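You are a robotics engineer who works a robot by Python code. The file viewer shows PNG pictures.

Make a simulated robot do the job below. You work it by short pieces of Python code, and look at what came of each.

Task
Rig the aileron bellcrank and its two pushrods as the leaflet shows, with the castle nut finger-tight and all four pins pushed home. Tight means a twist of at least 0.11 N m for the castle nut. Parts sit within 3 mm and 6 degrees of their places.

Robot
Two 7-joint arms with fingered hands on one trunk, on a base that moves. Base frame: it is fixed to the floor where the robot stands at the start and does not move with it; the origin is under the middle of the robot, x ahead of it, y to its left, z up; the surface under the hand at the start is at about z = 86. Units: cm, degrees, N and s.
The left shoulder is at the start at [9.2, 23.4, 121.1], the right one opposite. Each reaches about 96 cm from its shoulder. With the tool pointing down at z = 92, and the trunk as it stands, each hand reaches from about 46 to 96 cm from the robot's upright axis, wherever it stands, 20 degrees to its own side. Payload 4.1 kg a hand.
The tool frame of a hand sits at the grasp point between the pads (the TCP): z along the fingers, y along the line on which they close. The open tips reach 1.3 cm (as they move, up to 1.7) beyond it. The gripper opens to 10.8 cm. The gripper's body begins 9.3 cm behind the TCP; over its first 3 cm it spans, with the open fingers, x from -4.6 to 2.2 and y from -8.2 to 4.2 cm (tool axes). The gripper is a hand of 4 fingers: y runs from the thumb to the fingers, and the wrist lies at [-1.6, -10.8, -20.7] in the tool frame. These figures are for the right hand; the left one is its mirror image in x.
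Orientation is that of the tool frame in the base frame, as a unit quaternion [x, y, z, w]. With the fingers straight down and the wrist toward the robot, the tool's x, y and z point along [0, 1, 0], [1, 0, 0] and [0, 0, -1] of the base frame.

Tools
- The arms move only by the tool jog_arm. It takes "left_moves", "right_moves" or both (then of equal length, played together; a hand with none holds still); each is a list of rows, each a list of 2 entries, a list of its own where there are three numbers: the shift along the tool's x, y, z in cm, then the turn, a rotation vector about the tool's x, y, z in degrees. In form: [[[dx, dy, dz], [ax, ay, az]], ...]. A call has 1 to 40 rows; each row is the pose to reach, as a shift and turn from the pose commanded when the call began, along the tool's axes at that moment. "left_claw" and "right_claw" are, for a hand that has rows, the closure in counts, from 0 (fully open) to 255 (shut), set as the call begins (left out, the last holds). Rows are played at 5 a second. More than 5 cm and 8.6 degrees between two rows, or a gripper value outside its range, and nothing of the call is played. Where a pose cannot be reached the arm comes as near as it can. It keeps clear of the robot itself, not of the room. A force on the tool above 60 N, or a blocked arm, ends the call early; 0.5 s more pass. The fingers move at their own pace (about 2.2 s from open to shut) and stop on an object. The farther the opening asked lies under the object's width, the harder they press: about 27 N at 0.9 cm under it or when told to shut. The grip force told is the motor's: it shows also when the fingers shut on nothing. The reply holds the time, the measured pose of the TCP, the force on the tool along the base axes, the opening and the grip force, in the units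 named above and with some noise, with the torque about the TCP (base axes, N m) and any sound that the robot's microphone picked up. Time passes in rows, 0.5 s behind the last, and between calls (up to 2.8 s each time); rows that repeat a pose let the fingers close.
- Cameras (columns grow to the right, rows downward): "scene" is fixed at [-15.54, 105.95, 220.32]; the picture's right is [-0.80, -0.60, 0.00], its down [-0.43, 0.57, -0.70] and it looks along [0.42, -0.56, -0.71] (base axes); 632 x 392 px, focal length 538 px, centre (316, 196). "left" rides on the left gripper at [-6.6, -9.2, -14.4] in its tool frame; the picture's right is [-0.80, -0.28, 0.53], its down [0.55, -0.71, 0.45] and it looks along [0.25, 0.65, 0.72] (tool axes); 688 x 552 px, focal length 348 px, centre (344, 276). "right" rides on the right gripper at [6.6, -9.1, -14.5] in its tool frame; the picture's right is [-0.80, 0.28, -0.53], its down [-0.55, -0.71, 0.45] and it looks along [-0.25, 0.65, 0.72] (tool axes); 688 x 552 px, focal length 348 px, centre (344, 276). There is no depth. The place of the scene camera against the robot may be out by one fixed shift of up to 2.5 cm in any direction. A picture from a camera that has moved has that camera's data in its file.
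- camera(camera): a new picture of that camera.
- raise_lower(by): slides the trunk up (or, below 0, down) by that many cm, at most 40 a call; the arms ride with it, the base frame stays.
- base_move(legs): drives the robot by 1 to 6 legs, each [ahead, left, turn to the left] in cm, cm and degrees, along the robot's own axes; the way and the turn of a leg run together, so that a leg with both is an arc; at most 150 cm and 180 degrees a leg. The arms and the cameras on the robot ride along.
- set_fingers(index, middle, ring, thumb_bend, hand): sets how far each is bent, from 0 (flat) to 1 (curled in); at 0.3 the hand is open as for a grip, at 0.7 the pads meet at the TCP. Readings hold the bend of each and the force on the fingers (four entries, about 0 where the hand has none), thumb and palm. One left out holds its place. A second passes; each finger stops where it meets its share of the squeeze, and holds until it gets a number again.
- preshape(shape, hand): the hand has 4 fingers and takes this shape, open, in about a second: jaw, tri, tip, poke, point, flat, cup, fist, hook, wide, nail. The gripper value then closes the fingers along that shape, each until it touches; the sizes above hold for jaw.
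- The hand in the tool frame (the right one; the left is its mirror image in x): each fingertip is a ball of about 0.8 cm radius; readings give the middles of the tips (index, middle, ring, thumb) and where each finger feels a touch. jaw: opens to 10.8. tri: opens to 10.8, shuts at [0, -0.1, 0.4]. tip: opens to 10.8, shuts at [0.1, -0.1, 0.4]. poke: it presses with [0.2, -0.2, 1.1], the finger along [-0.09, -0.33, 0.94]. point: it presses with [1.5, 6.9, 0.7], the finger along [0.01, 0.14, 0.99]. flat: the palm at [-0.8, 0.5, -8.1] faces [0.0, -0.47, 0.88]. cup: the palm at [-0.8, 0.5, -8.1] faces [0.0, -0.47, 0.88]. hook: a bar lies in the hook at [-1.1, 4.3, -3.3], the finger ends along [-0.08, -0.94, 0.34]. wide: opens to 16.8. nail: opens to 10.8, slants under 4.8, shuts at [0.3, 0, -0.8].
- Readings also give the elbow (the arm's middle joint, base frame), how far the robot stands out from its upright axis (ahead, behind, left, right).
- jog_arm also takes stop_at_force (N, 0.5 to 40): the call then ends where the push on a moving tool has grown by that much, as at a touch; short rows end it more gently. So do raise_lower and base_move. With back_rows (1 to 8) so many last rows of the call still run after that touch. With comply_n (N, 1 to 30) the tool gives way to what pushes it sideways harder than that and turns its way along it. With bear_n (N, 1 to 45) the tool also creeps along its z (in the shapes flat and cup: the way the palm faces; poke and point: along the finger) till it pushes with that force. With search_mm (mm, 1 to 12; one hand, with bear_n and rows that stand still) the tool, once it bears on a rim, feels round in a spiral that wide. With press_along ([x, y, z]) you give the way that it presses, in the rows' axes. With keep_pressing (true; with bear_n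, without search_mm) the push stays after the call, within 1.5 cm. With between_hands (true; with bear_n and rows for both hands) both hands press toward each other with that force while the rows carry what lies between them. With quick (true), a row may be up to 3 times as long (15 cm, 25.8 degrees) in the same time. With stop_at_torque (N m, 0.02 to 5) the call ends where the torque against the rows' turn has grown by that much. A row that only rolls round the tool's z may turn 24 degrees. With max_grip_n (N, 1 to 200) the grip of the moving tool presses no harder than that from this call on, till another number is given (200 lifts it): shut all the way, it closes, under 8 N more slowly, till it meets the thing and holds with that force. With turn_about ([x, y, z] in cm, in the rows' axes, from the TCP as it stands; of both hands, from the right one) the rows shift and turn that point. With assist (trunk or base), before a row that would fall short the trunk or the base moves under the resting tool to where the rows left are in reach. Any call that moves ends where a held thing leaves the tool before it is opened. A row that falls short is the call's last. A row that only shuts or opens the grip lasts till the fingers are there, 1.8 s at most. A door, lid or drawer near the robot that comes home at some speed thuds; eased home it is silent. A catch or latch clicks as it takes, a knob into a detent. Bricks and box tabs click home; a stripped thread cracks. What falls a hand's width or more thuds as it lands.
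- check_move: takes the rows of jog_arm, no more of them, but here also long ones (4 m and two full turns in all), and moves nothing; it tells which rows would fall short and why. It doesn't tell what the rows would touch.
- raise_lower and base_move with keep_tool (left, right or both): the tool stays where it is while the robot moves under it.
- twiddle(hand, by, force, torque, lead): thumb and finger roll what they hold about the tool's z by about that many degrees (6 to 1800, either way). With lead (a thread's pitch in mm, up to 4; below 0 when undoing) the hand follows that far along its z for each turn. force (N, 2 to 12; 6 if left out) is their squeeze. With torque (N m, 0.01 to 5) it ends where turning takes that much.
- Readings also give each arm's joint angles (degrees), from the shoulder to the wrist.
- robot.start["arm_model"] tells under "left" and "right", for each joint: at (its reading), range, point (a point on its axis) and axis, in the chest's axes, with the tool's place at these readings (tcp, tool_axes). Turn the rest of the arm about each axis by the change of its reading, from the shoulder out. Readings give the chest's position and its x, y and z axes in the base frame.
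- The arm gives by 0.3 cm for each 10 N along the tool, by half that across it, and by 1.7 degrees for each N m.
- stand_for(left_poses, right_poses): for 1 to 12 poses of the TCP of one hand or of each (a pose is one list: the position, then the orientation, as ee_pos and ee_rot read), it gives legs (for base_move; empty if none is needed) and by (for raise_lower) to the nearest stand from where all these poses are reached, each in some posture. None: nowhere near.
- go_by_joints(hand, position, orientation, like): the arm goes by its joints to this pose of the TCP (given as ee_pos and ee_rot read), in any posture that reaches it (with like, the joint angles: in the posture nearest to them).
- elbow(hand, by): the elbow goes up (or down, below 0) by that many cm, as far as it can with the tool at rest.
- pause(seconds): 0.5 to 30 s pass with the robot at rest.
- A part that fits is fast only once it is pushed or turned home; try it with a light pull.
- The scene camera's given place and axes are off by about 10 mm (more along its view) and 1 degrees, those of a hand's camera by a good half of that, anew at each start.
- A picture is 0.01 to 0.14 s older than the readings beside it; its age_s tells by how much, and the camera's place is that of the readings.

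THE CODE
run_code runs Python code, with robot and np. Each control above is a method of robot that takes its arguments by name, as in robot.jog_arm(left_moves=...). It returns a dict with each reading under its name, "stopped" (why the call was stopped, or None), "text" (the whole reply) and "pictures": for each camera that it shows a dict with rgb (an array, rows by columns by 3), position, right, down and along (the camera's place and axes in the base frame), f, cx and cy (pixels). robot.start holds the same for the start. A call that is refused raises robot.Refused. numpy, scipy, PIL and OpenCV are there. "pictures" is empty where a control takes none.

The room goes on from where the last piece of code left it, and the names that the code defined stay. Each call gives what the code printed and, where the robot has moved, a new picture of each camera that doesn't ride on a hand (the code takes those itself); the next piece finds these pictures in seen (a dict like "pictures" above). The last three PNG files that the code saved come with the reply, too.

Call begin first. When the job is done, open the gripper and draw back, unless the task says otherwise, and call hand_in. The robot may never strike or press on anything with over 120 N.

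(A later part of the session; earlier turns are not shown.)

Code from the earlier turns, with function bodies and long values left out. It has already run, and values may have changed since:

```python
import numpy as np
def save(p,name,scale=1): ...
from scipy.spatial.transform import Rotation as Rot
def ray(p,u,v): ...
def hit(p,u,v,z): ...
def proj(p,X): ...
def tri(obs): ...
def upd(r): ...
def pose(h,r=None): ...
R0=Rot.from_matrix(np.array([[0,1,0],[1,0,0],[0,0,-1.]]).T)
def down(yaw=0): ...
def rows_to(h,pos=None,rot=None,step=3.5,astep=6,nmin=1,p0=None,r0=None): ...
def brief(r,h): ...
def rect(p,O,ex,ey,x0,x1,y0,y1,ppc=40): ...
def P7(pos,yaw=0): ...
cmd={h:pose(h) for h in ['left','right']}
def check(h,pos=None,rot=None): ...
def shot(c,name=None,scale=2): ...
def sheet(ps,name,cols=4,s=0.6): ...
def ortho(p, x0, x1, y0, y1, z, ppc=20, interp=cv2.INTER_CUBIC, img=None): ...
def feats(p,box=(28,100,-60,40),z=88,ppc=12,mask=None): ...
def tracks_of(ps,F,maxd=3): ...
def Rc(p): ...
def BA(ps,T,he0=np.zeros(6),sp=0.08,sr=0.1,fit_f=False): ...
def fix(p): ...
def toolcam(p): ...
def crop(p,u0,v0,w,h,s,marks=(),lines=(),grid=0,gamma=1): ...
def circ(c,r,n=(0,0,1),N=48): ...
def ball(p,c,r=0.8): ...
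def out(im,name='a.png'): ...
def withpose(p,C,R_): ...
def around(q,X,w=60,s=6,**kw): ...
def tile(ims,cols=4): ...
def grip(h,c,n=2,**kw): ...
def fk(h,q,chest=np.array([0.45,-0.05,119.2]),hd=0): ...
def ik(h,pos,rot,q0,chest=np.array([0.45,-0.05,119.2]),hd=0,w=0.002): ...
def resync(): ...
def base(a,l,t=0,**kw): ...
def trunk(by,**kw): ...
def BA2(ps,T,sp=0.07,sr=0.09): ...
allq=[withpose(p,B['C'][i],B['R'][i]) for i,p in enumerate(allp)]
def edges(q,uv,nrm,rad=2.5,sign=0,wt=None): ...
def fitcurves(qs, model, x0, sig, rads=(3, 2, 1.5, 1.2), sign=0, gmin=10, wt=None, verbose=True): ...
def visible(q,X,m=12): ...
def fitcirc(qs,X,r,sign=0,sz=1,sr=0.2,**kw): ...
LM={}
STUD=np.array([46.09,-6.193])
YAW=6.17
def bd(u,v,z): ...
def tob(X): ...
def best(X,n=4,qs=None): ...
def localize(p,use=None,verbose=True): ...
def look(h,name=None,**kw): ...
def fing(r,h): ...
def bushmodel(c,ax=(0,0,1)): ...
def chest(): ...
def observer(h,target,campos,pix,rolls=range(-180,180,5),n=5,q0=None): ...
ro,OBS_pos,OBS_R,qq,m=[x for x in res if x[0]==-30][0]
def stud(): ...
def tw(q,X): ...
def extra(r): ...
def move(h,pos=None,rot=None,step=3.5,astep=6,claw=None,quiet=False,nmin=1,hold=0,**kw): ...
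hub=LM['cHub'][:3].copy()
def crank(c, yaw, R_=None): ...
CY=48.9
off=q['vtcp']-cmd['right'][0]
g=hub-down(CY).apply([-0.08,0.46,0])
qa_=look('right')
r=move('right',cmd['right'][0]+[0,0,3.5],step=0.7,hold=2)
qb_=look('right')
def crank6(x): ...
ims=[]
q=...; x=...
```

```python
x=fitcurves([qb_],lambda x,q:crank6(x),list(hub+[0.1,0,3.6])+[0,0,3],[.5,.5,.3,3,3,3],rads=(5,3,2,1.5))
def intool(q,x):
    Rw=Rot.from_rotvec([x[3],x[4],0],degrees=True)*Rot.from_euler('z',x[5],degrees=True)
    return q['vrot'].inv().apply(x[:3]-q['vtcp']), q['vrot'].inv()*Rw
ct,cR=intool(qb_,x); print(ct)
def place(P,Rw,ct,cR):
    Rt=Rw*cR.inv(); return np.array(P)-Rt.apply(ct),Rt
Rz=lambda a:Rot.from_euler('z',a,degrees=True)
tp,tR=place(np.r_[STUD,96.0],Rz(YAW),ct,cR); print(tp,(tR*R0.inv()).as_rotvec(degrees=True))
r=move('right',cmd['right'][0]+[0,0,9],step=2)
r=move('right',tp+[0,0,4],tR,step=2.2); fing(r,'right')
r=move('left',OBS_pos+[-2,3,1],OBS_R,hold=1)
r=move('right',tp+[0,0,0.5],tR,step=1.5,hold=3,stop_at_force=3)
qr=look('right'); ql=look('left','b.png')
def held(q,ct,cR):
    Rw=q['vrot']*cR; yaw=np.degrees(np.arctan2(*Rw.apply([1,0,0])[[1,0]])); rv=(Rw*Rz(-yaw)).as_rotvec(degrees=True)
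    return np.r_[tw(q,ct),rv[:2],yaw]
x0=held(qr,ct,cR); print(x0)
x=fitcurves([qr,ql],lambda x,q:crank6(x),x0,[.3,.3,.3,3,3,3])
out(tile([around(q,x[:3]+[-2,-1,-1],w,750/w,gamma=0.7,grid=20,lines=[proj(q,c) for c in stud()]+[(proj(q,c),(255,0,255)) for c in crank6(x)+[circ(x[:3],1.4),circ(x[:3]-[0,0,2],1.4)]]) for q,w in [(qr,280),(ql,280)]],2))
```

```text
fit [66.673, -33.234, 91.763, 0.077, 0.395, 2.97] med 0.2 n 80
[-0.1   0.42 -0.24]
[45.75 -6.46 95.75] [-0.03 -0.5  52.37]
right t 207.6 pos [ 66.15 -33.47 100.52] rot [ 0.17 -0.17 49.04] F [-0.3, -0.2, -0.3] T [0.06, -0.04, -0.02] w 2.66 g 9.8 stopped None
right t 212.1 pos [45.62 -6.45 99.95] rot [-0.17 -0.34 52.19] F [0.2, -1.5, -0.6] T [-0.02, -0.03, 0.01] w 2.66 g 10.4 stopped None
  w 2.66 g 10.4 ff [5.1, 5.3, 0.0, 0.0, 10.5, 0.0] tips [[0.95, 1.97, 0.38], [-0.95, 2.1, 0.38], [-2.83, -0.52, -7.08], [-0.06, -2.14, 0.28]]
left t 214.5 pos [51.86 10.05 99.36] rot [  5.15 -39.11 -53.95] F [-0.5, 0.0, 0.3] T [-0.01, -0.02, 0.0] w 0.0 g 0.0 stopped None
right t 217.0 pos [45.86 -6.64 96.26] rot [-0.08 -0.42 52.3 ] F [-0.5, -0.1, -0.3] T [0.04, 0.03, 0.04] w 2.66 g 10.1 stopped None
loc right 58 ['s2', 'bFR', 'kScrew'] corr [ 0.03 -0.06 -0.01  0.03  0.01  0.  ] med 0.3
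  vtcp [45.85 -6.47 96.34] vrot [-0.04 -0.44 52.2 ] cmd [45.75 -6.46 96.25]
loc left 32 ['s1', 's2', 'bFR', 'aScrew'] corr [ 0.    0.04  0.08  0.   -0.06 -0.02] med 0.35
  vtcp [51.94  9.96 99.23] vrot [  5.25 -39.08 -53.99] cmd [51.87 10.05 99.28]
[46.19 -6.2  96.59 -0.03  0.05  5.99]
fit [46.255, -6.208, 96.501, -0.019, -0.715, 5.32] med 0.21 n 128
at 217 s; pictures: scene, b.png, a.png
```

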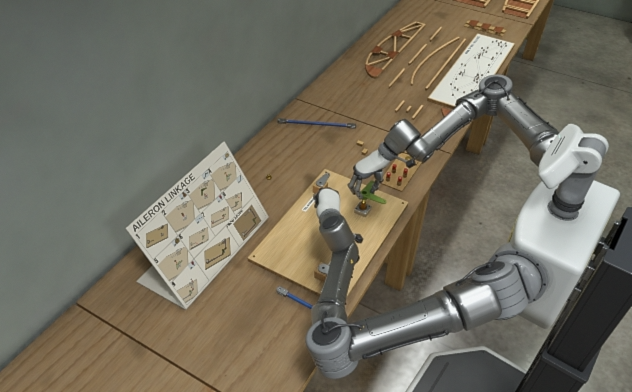

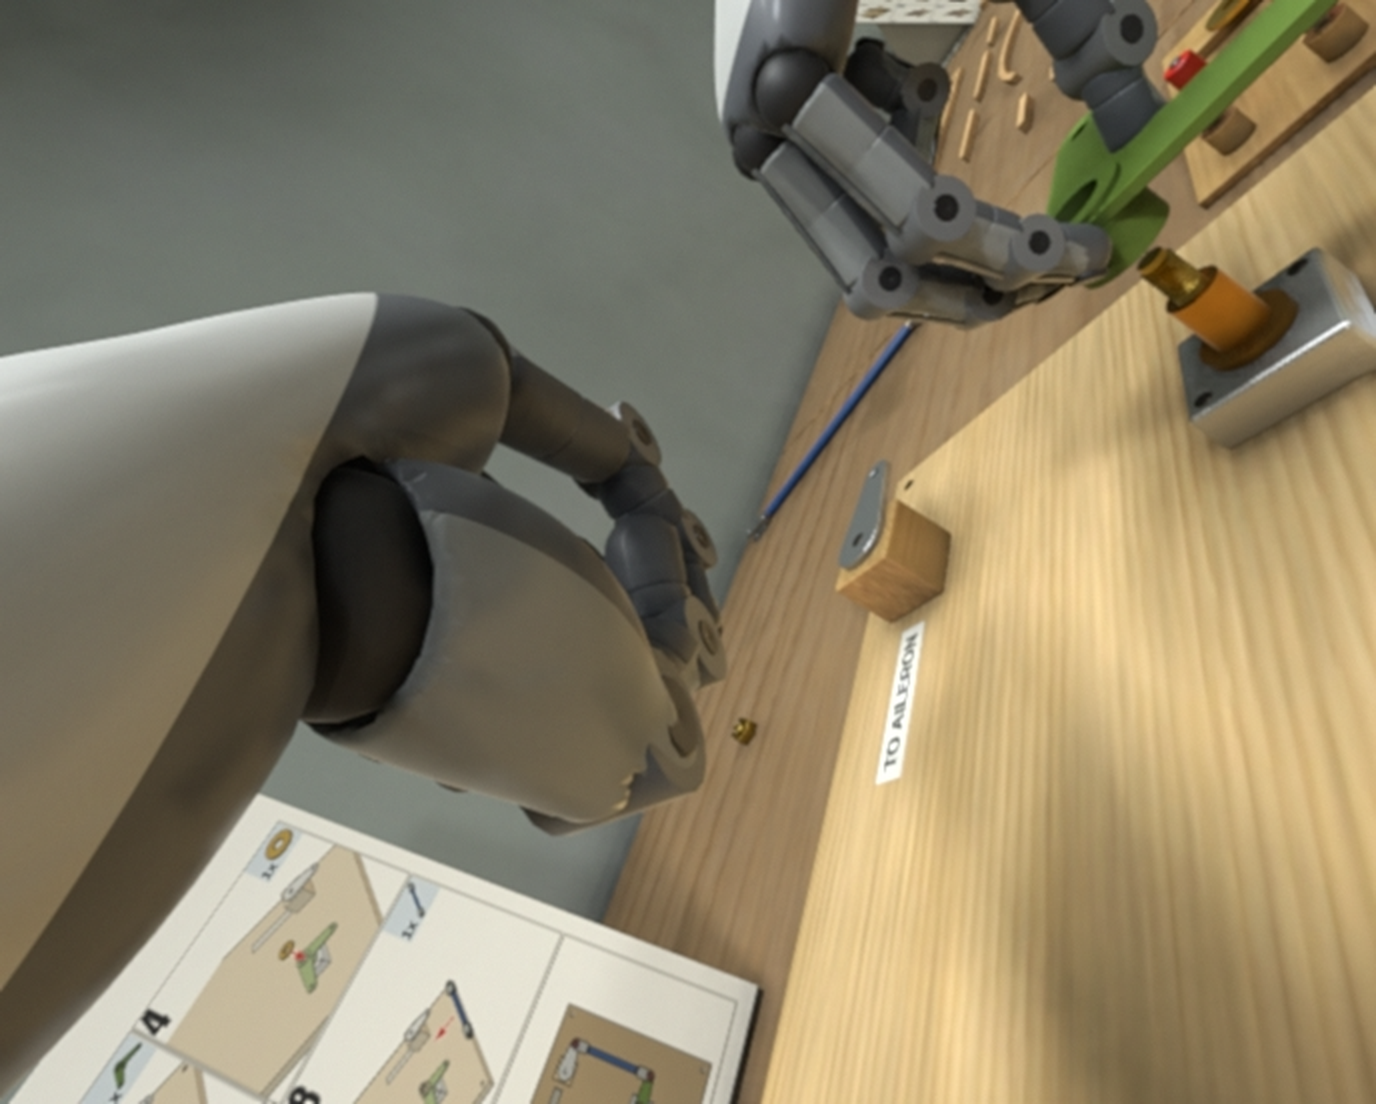

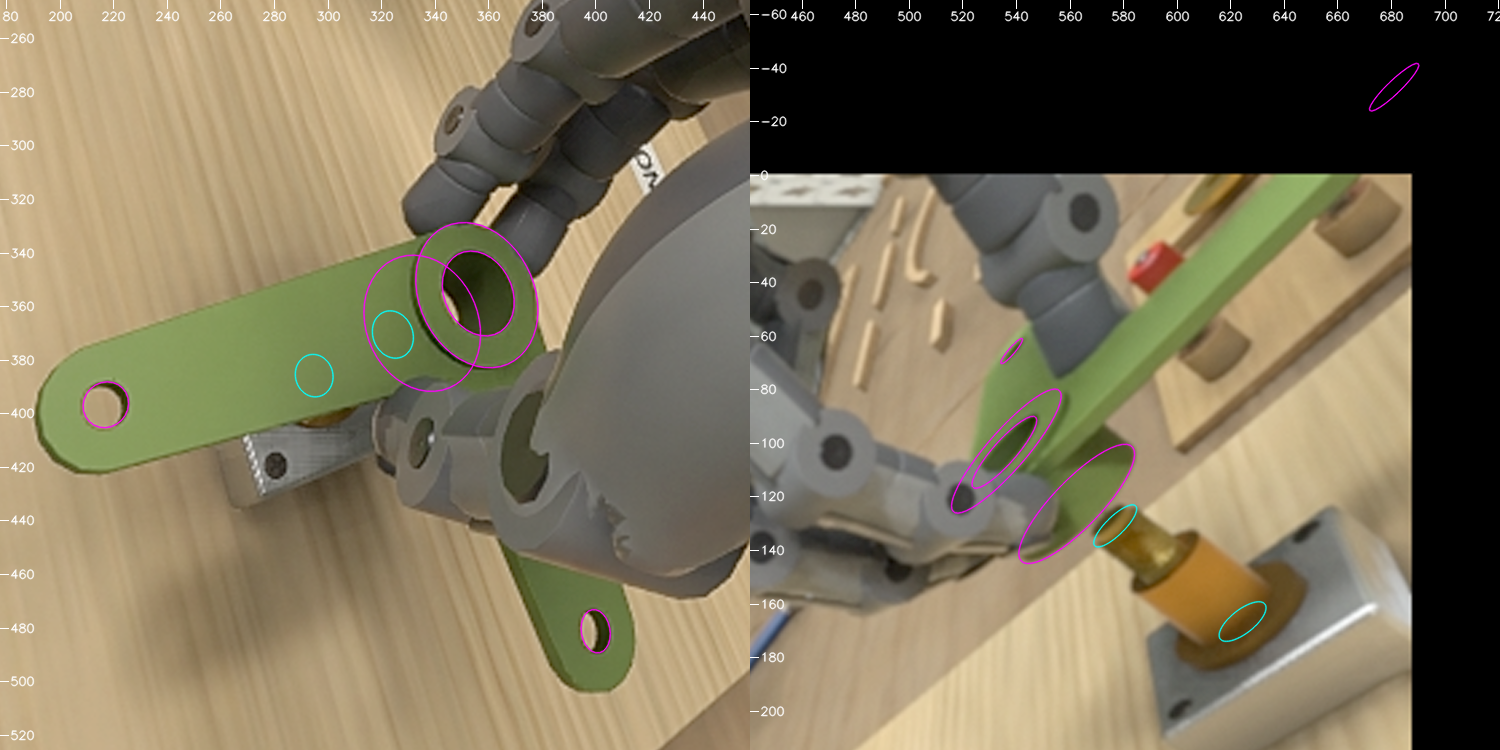

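```python
def correct(h,q,x,P,yaw):
    # new commanded pose that brings the held part from x to (P,yaw,level)
    ct,cR=intool(q,x); tp,tR=place(P,Rz(yaw),ct,cR)
    dR=tR*q['vrot'].inv()
    return cmd[h][0]+tp-q['vtcp'], dR*cmd[h][1]
tp,tR=correct('right',qr,x,np.r_[STUD,96.2],YAW); ct,cR=intool(qr,x)
r=move('right',tp,tR,hold=1)
r=move('right',tp-[0,0,1.7],tR,step=0.3,hold=3,stop_at_force=2.5)
qr=look('right'); ql=look('left')
x0=held(qr,ct,cR); print(x0)
x=fitcurves([qr,ql],lambda x,q:crank6(x),x0,[.3,.3,.3,3,3,3])
out(tile([around(q,x[:3]+[-2,-1,-1],w,750/w,gamma=0.7,grid=20,lines=[proj(q,c) for c in stud()]+[(proj(q,c),(255,0,255)) for c in crank6(x)+[circ(x[:3],1.4),circ(x[:3]-[0,0,2],1.4)]]) for q,w in [(qr,280),(ql,200)]],2))
```

```text
right t 217.9 pos [45.62 -6.48 96.15] rot [ 0.34  0.17 53.27] F [-0.8, -0.6, -1.1] T [0.01, 0.0, 0.0] w 2.66 g 10.4 stopped None
right t 220.2 pos [45.61 -6.54 94.36] rot [ 0.34  0.17 53.27] F [0.1, 0.1, -0.9] T [0.03, 0.0, -0.01] w 2.66 g 10.2 stopped None
loc right 53 ['s2', 'bFR'] corr [ 0.02  0.09 -0.03  0.04  0.11 -0.01] med 0.35
  vtcp [45.63 -6.45 94.31] vrot [ 0.43  0.21 53.2 ] cmd [45.59 -6.46 94.26]
loc left 29 ['s1', 's2', 'bFR', 'aScrew'] corr [ 0.01  0.02  0.08 -0.   -0.05  0.  ] med 0.28
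  vtcp [51.95  9.95 99.23] vrot [  5.25 -39.07 -53.97] cmd [51.87 10.05 99.28]
[46.04 -6.17 94.46  0.11  0.04  6.32]
fit [46.034, -6.176, 94.461, 0.22, -0.114, 6.435] med 0.2 n 128
at 220 s; pictures: scene, a.png
```

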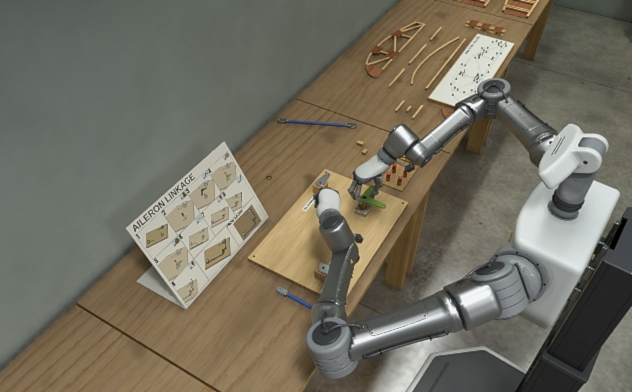

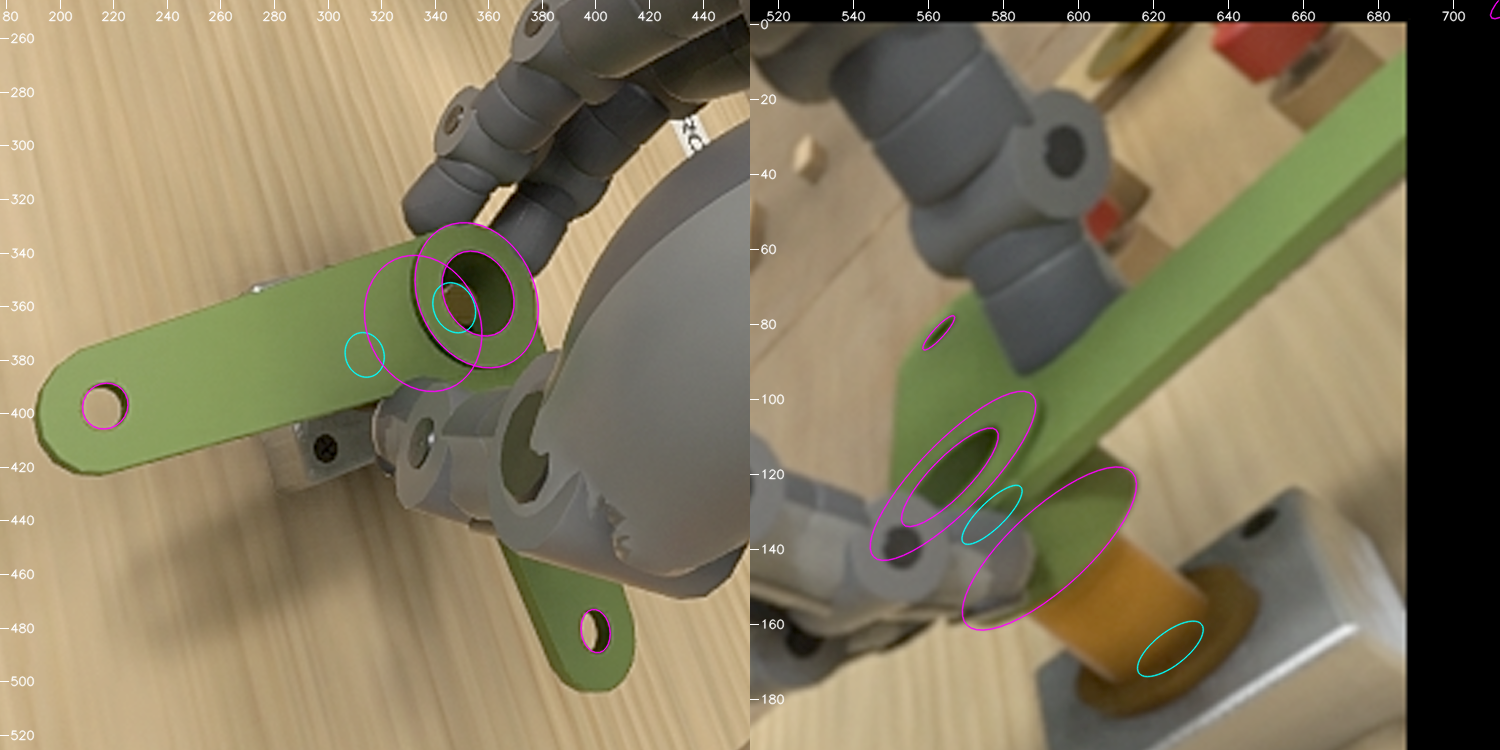

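```python
tp,tR=correct('right',qr,x,np.r_[STUD,94.4],YAW); ct,cR=intool(qr,x)
r=move('right',tp,tR,hold=1)
r=move('right',tp-[0,0,2.7],tR,step=0.12,hold=2,stop_at_force=4); fing(r,'right')
qr=look('right'); ql=look('left')
x0=held(qr,ct,cR); print(x0)
x=fitcurves([qr],lambda x,q:crank6(x),x0,[.1,.1,.1,1,1,1])
out(tile([around(q,x[:3]+[-2,-1,-1],w,750/w,gamma=0.7,grid=20,lines=[proj(q,c) for c in stud()]+[(proj(q,c),(255,0,255)) for c in crank6(x)+[circ(x[:3],1.4),circ(x[:3]-[0,0,2],1.4)]]) for q,w in [(qr,280),(ql,200)]],2))
```

```text
right t 221.1 pos [45.65 -6.58 94.35] rot [ 0.34  0.17 53.27] F [-0.5, -0.1, -1.3] T [0.01, 0.03, 0.02] w 2.66 g 9.8 stopped None
right t 226.4 pos [45.66 -6.48 92.04] rot [ 0.34  0.17 53.27] F [-0.1, -0.5, -0.4] T [0.02, -0.02, 0.01] w 2.77 g 9.7 stopped stopped in row 24 (right hand): the force on the tool changed by as much as was asked; the commanded pose now lies on the row's line, as far along as the tool got
  w 2.77 g 9.7 ff [5.3, 4.6, 0.0, 0.0, 10.8, 0.1] tips [[0.95, 1.97, 0.38], [-0.91, 2.21, 0.4], [-2.83, -0.52, -7.08], [-0.06, -2.14, 0.28]]
loc right 48 ['bFR'] corr [-0.02 -0.05  0.01  0.03  0.11 -0.02] med 0.51
  vtcp [45.73 -6.44 91.86] vrot [ 0.38  0.19 53.15] cmd [45.64 -6.47 91.89]
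loc left 31 ['s1', 's2', 'bFR', 'aScrew'] corr [ 0.01  0.05  0.1  -0.02 -0.   -0.01] med 0.23
  vtcp [51.95  9.96 99.22] vrot [  5.2  -39.03 -53.98] cmd [51.87 10.05 99.28]
[46.13 -6.17 92.01  0.18 -0.15  6.39]
fit [46.089, -6.177, 92.04, -0.466, 0.501, 6.535] med 0.22 n 80
at 226 s; pictures: scene, a.png
```

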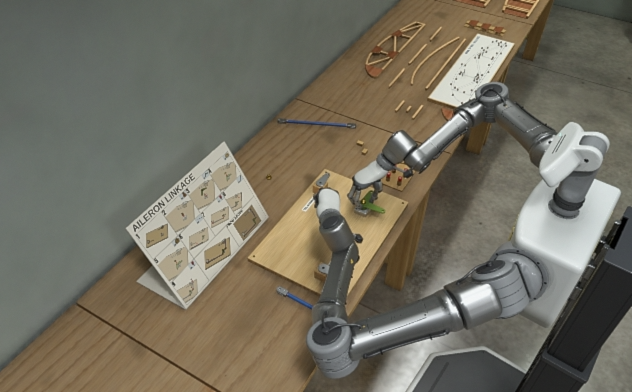

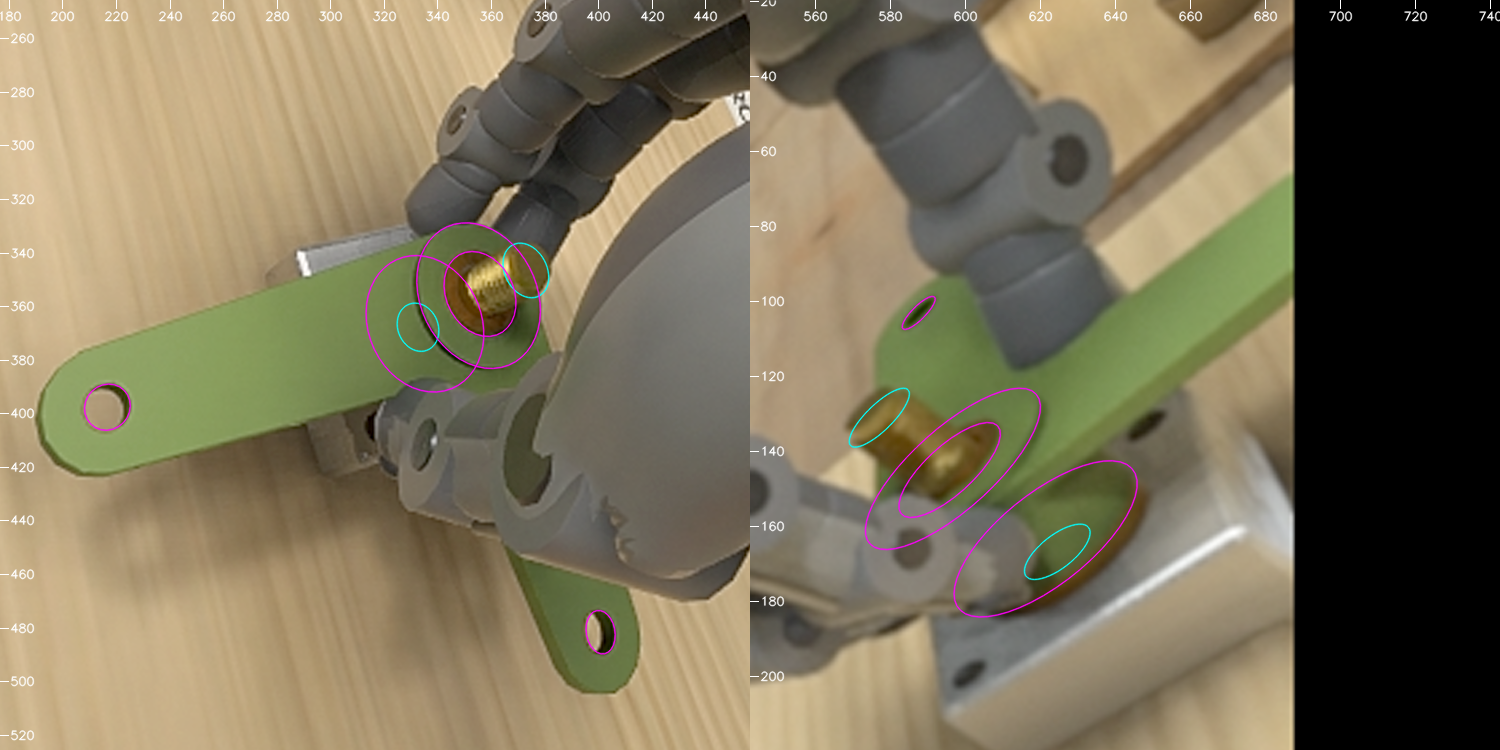

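```python
c=cmd['right'][0].copy()
r=move('right',c-[0,0,0.2],nmin=2,hold=3)
r=move('right',c,hold=1)
r=grip('right',135,5); fing(r,'right')
r=move('right',c+[0,0,7],step=1.0,hold=2)
qr=look('right'); ql=look('left')
x=fitcurves([qr,ql],lambda x,q:crank6(x),x,[.1,.1,.1,1,1,3]); CR=x.copy()
out(tile([around(q,x[:3]+[-2,-1,-1],w,750/w,gamma=0.7,grid=20,lines=[proj(q,c) for c in stud()]+[(proj(q,c),(255,0,255)) for c in crank6(x)+[circ(x[:3],1.4),circ(x[:3]-[0,0,2],1.4)]]) for q,w in [(qr,240),(ql,200)]],2))
```

```text
right t 227.9 pos [45.66 -6.47 91.99] rot [ 0.34  0.17 53.27] F [-0.8, 1.1, 3.1] T [0.04, 0.02, 0.0] w 2.76 g 9.6 stopped None
right t 228.8 pos [45.63 -6.43 92.03] rot [ 0.34  0.17 53.27] F [0.4, 0.7, -0.1] T [0.0, -0.01, 0.0] w 2.76 g 9.7 stopped None
  w 5.06 g 0.1 ff [0.0, 0.0, 0.0, 0.0, 0.0, 0.0] tips [[1.0, 3.3, 0.38], [-1.0, 3.31, 0.42], [-2.7, -0.8, -5.99], [-0.31, -3.4, 0.35]]
right t 233.2 pos [45.66 -6.47 98.8 ] rot [ 0.34  0.17 53.27] F [0.5, 0.6, 0.4] T [0.01, -0.04, -0.02] w 5.06 g 0.1 stopped None
loc right 49 ['s2', 'kScrew', 'bNL'] corr [-0.02 -0.05  0.03  0.09  0.03 -0.09] med 0.32
  vtcp [45.71 -6.5  98.82] vrot [ 0.4   0.14 53.19] cmd [45.64 -6.47 98.89]
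loc left 32 ['s1', 's2', 'bFR', 'aScrew'] corr [ 0.01  0.05  0.11 -0.03 -0.01 -0.02] med 0.31
  vtcp [51.93  9.98 99.24] vrot [  5.2  -39.05 -53.98] cmd [51.87 10.05 99.28]
fit [45.982, -6.232, 92.144, 1.563, -2.601, 6.775] med 0.16 n 126
at 233 s; pictures: scene, a.png
```

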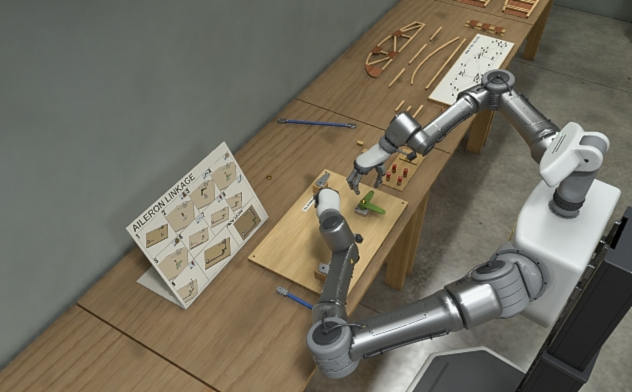

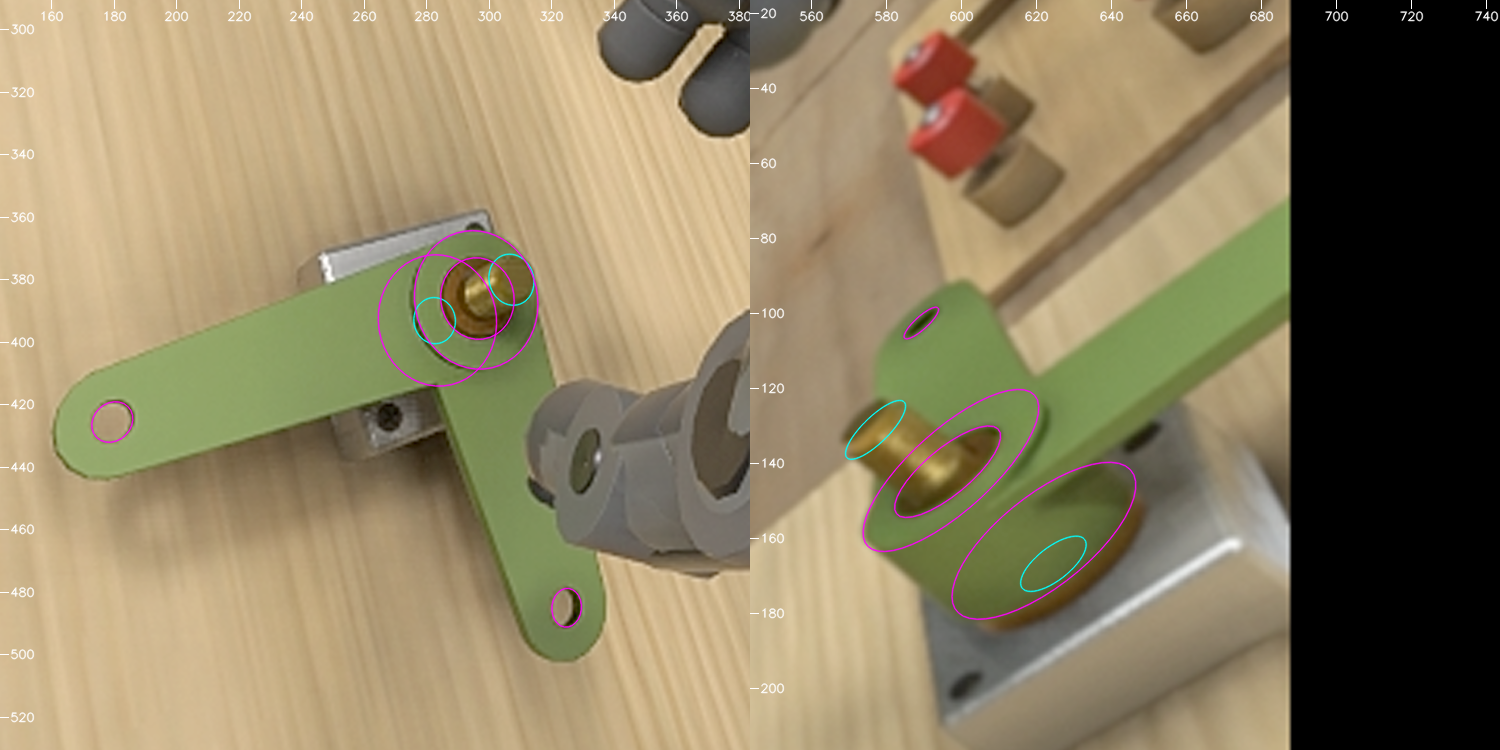

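```python
W=LM['washer'][:3].copy()
r=move('right',[47,-15,102],down(55))
print(check('right',[W[0],W[1],88],down(96)))
r=move('right',[W[0],W[1]-3,99],down(96),hold=2); qw1=look('right')
r=move('right',[W[0],W[1],93],down(96),hold=3); qw2=look('right','b.png')
x=fitcurves([qw1,qw2,allq[0],allq[1]],lambda x,q:[circ(x[:3],x[3]),circ(x[:3],x[4])],list(W)+[1.48,0.53],[.3,.3,.3,.1,.1]); W=x[:3].copy()
out(tile([around(q,W,w,750/w,gamma=0.8,grid=10,lines=[proj(q,c) for c in [circ(W,x[3]),circ(W,x[4])]]) for q,w in [(qw1,130),(qw2,170)]],2))
```

```text
right t 234.4 pos [ 47.06 -14.88 101.83] rot [ 0.51 -0.34 54.83] F [0.1, -0.4, -0.3] T [-0.03, 0.02, 0.0] w 5.06 g 0.0 stopped None
True
right t 237.5 pos [ 47.27 -42.39  98.79] rot [ 0.18 -0.37 96.19] F [0.2, -0.1, -0.5] T [-0.04, -0.02, 0.03] w 5.06 g 0.2 stopped None
loc right 9 ['bNR'] corr [-0.01 -0.02  0.06  0.02  0.03 -0.04] med 0.14
  vtcp [ 47.36 -42.23  98.72] vrot [ 0.38 -0.42 96.08] cmd [ 47.18 -42.29  99.  ]
right t 238.7 pos [ 47.35 -39.33  92.81] rot [ 0.18 -0.37 96.19] F [0.6, -0.4, 0.0] T [0.01, -0.01, 0.01] w 5.06 g 0.2 stopped None
loc right 5 ['bNR'] corr [-0.03  0.07  0.11  0.08  0.08  0.03] med 0.19
  vtcp [ 47.31 -39.19  92.8 ] vrot [ 0.39 -0.39 96.07] cmd [ 47.18 -39.29  93.  ]
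fit [47.146, -39.252, 87.807, 1.451, 0.532] med 0.18 n 358
at 239 s; pictures: scene, b.png, a.png
```

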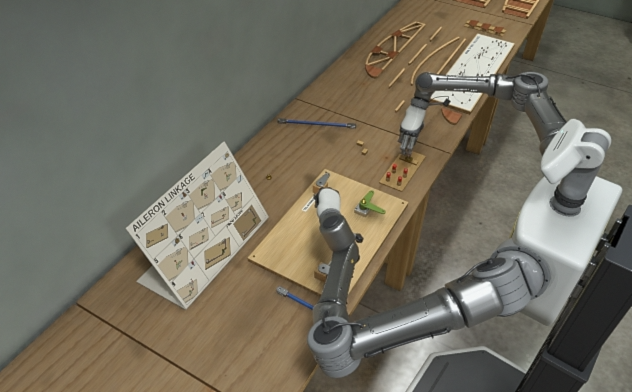

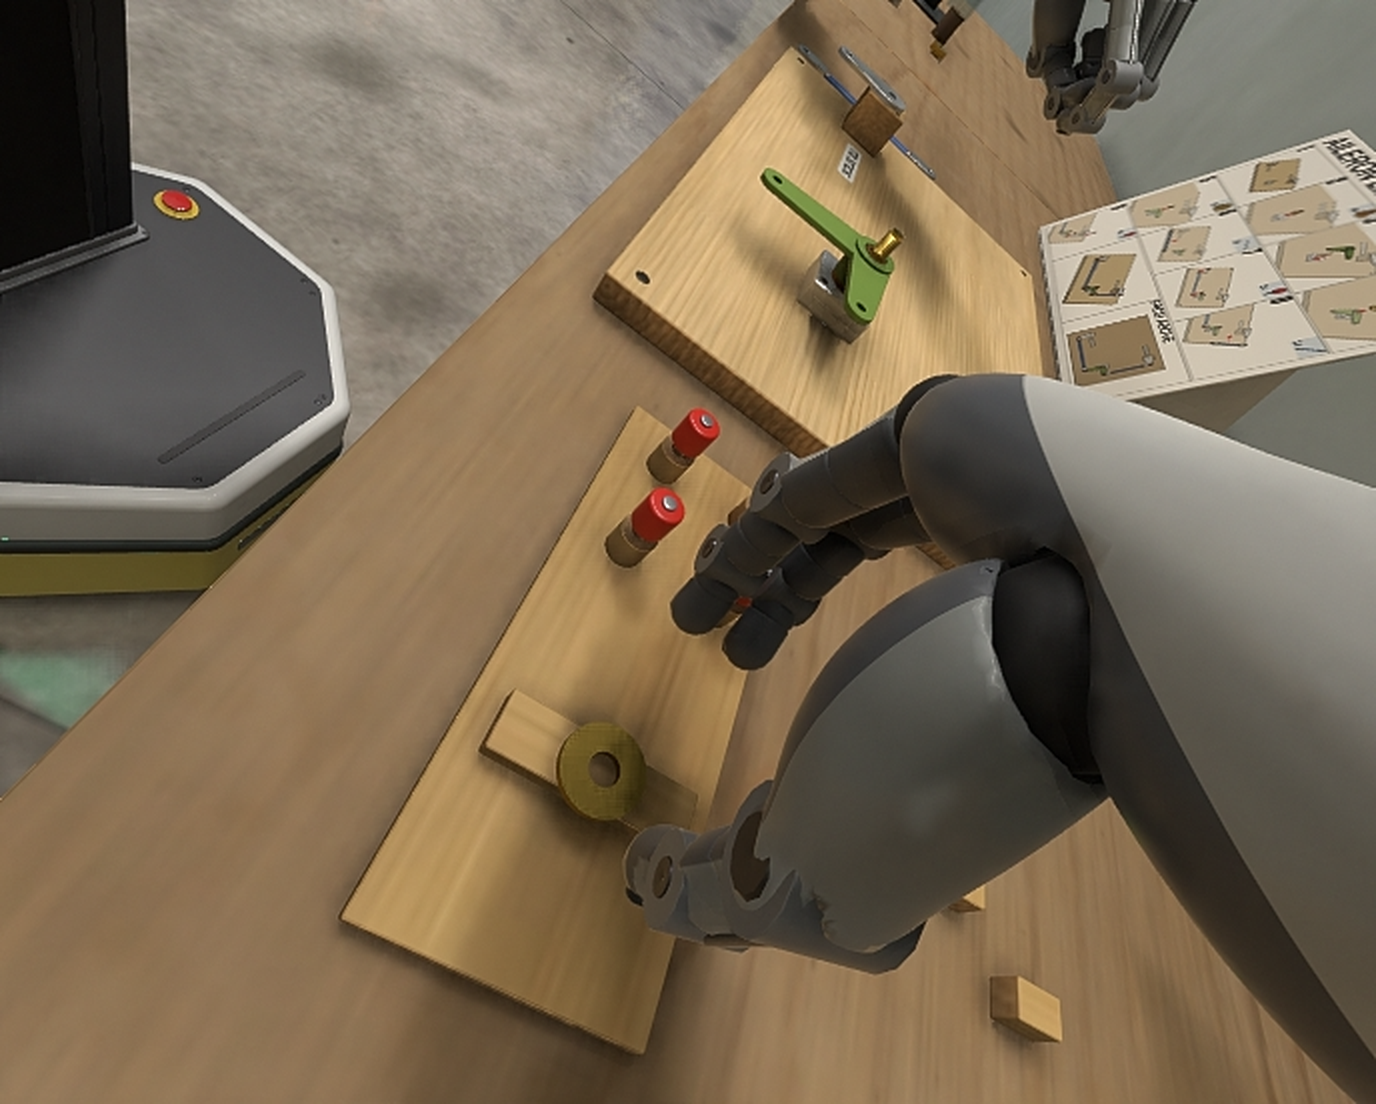

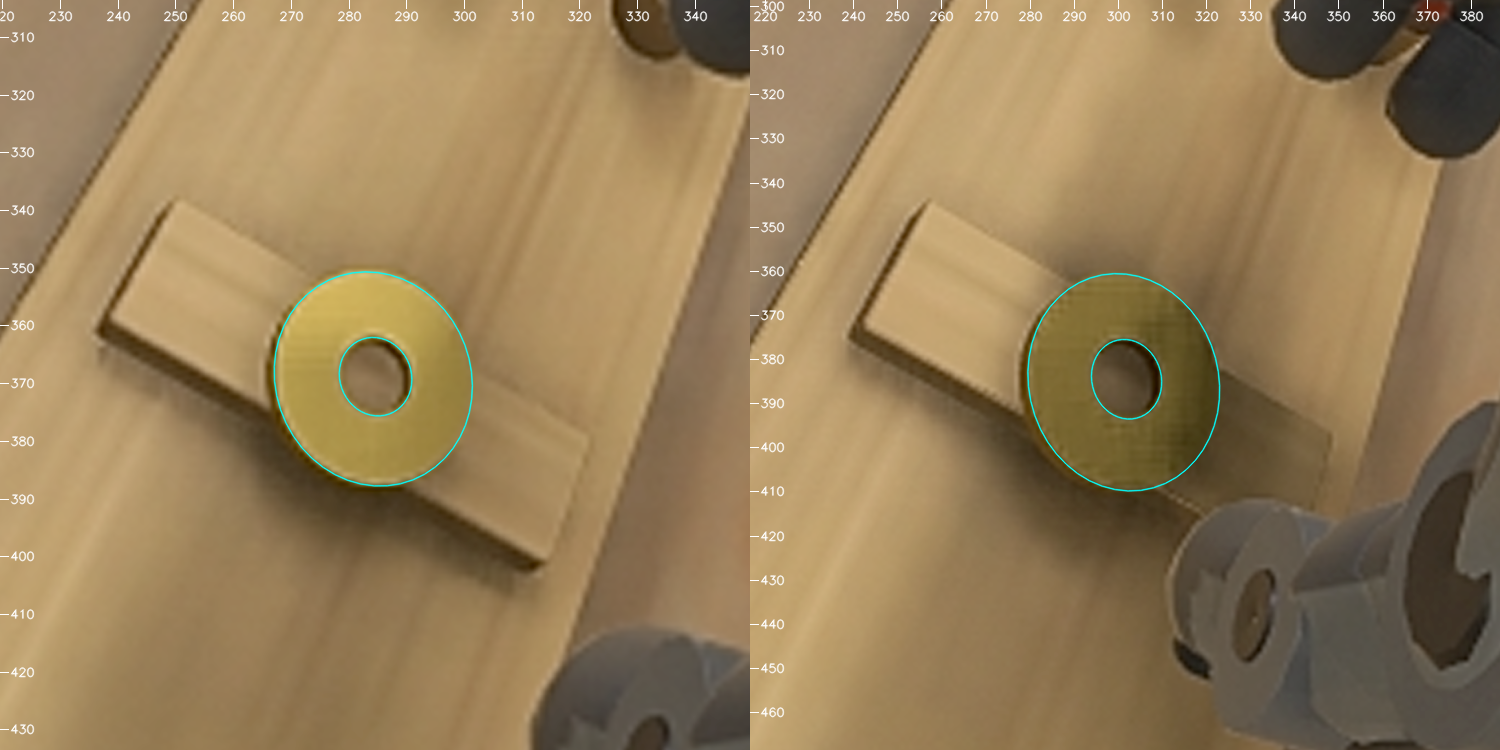

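```python
def sync(q,k=1.0):
    h=q['cam']; p,R_=cmd[h]
    cmd[h]=(p+k*(q['vtcp']-p),Rot.from_rotvec(k*(q['vrot']*R_.inv()).as_rotvec())*R_)
sync(qw2)
print('tray',tri([(qw2,343/2-.5,916/2-.5),(allq[0],546/2-.5,994/2-.5)]))
print('tray',tri([(qw2,642/2-.5,1052/2-.5),(allq[0],606/2-.5,788/2-.5)]))
print('rail',tri([(qw2,242.5,372.5),(qw1,239,359),(allq[0],448/2-.5,930/2-.5)]))
print('rail',tri([(qw2,257.5,344),(qw1,250.5,338),(allq[0],403/2-.5,916/2-.5)]))
out(tile([around(q,W,w,750/w,gamma=0.8,grid=10,lines=[proj(q,c) for c in [circ(W,1.45),circ(W-[0,0,0.3],1.45)]]) for q,w in [(allq[1],70),(qw2,70)]],2))
```

```text
tray (array([ 43.41, -45.59,  86.46]), [[0.7, 0.4], [-0.2, 0.5]])
tray (array([ 52.09, -44.67,  86.7 ]), [[-0.4, -0.3], [0.2, -0.2]])
rail (array([ 43.85, -40.52,  87.3 ]), [[0.4, 0.1], [0.0, 0.1], [-0.2, 0.4]])
rail (array([ 43.61, -38.67,  87.48]), [[0.2, 0.3], [0.1, -0.1], [-0.2, 0.4]])
at 239 s; pictures: a.png
```

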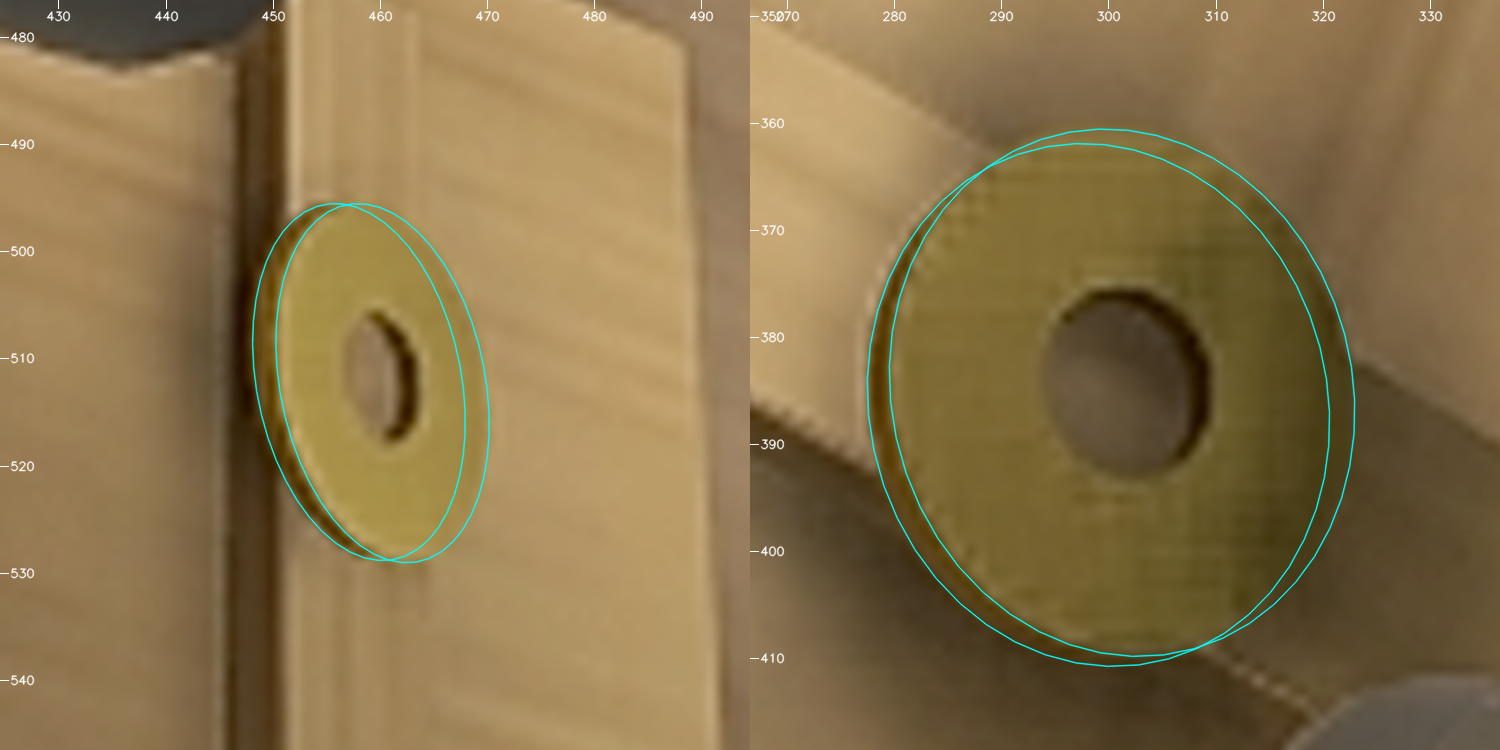

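```python
g=W-down(96).apply([-0.03,0.11,0]); g[2]=88.0
r=move('right',g+[0,0,1.5],down(96),step=1.5,hold=2,claw=145)
q=look('right'); sync(q)
r=move('right',g,down(96),step=0.3,hold=2,stop_at_force=2.5)
q=look('right'); print(g)
x=fitcurves([q],lambda x,q:[circ(x[:3],1.45),circ(x[:3],0.53)],W,[.3,.3,.02]); print(q['vrot'].inv().apply(x-q['vtcp']))
out(around(q,W,200,5,gamma=0.8,grid=20,lines=[proj(q,c) for c in [circ(x,1.45),circ(x,0.53)]]))
```

```text
right t 240.2 pos [ 47.11 -39.6   89.53] rot [-0.18 -0.37 96.19] F [0.0, 0.2, -0.7] T [0.01, 0.0, 0.03] w 4.64 g 0.0 stopped None
loc right 4 ['bNR'] corr [-0.05  0.02  0.05  0.01  0.05  0.03] med 0.12
  vtcp [ 47.15 -39.42  89.5 ] vrot [-0.09 -0.3  96.06] cmd [ 47.13 -39.36  89.5 ]
right t 241.9 pos [ 47.09 -39.27  88.04] rot [ 0.    0.37 96.19] F [0.1, -0.4, 0.2] T [0.01, -0.01, -0.02] w 4.64 g 0.1 stopped None
loc right 5 ['aScrew', 'bNR'] corr [-0.1  -0.01  0.02  0.02  0.09  0.02] med 0.15
  vtcp [ 47.11 -39.28  87.99] vrot [ 0.08  0.35 96.16] cmd [ 47.13 -39.36  88.  ]
[ 47.13 -39.36  88.  ]
fit [47.192, -39.24, 87.813] med 0.09 n 86
[-0.09  0.03  0.17]
at 242 s; pictures: scene, a.png
```

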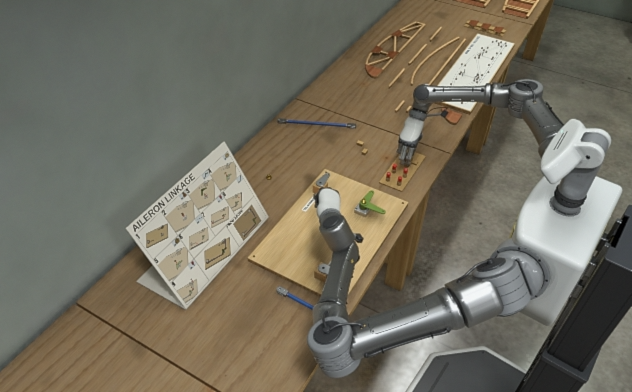

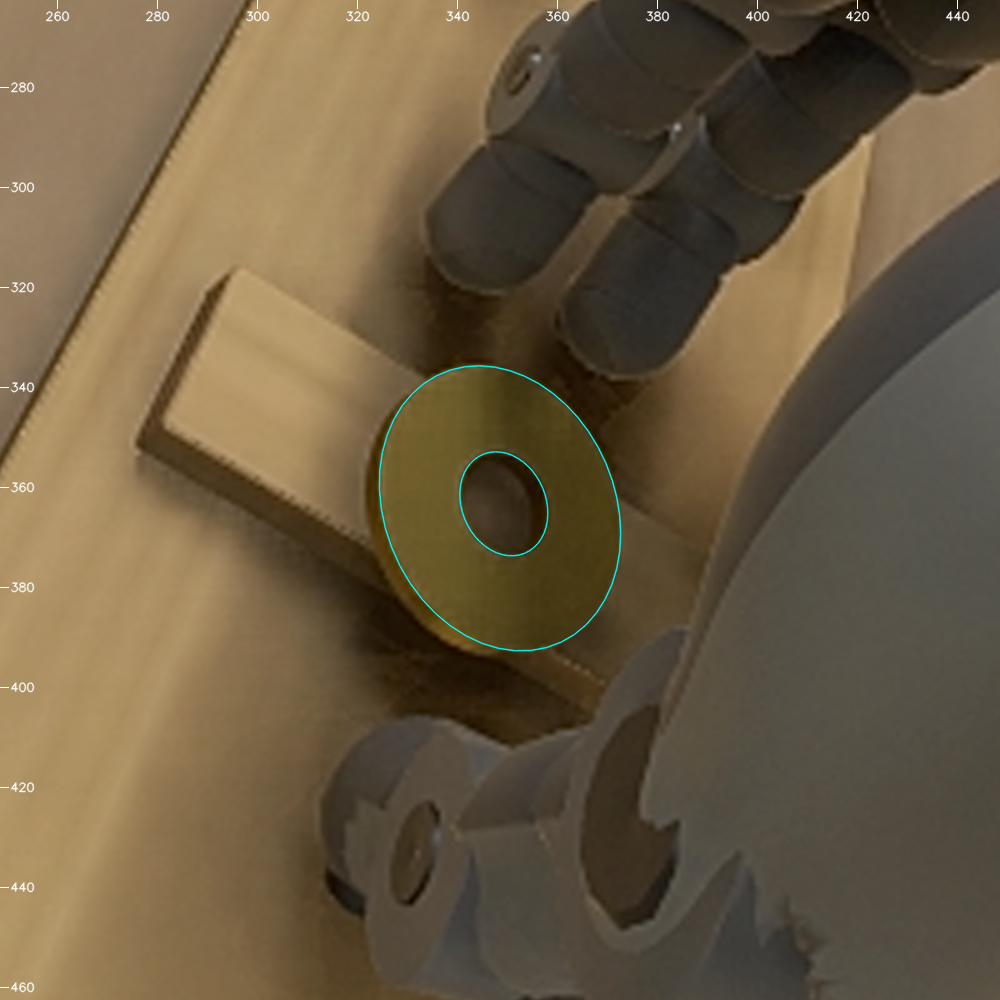

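```python
r=grip('right',255,10,max_grip_n=6); brief(r,'right'); fing(r,'right')
qa_=toolcam(shot('right'))
r=move('right',cmd['right'][0]+[0,0,3],step=0.6,hold=2); fing(r,'right')
qb_=toolcam(shot('right'))
def wm(x): 
    n=Rot.from_rotvec([x[3],x[4],0],degrees=True).apply([0,0,1]); return [circ(x[:3],1.45,n),circ(x[:3],0.53,n)]
ims=[]
for q in [qa_,qb_]:
    x=fitcurves([q],lambda x,q:wm(x),[-0.05,0.1,0.2,0,0],[.3,.3,.05,5,5])
    ims.append(crop(q,295,305,110,110,6.5,gamma=0.7,grid=20,lines=[proj(q,c) for c in wm(x)]))
wt_=x
out(tile(ims,2))
```

```text
right t 245.6 pos [ 47.01 -39.25  87.96] rot [ 0.    0.37 96.19] F [0.1, 2.1, -0.3] T [0.0, -0.01, -0.01] w 1.92 g 5.8 stopped None
  w 1.92 g 5.8 ff [2.4, 2.8, 0.1, 0.0, 3.1, 0.0] tips [[0.98, 1.5, 0.45], [-0.86, 1.79, 0.44], [-2.66, -0.44, -7.01], [-0.05, -1.78, 0.35]]
right t 247.5 pos [ 47.19 -39.39  90.85] rot [ 0.    0.37 96.19] F [0.1, 0.5, 0.2] T [-0.02, -0.01, 0.01] w 1.96 g 6.0 stopped None
  w 1.96 g 6.0 ff [1.9, 3.1, 0.0, 0.1, 4.6, 0.0] tips [[0.9, 1.32, 0.42], [-1.04, 1.62, 0.42], [-2.73, -0.4, -7.19], [-0.09, -1.79, 0.24]]
fit [-0.211, -0.02, 0.214, 0.119, -2.789] med 0.12 n 73
fit [-0.254, -0.133, 0.192, -0.313, 1.492] med 0.18 n 72
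at 248 s; pictures: scene, a.png
```

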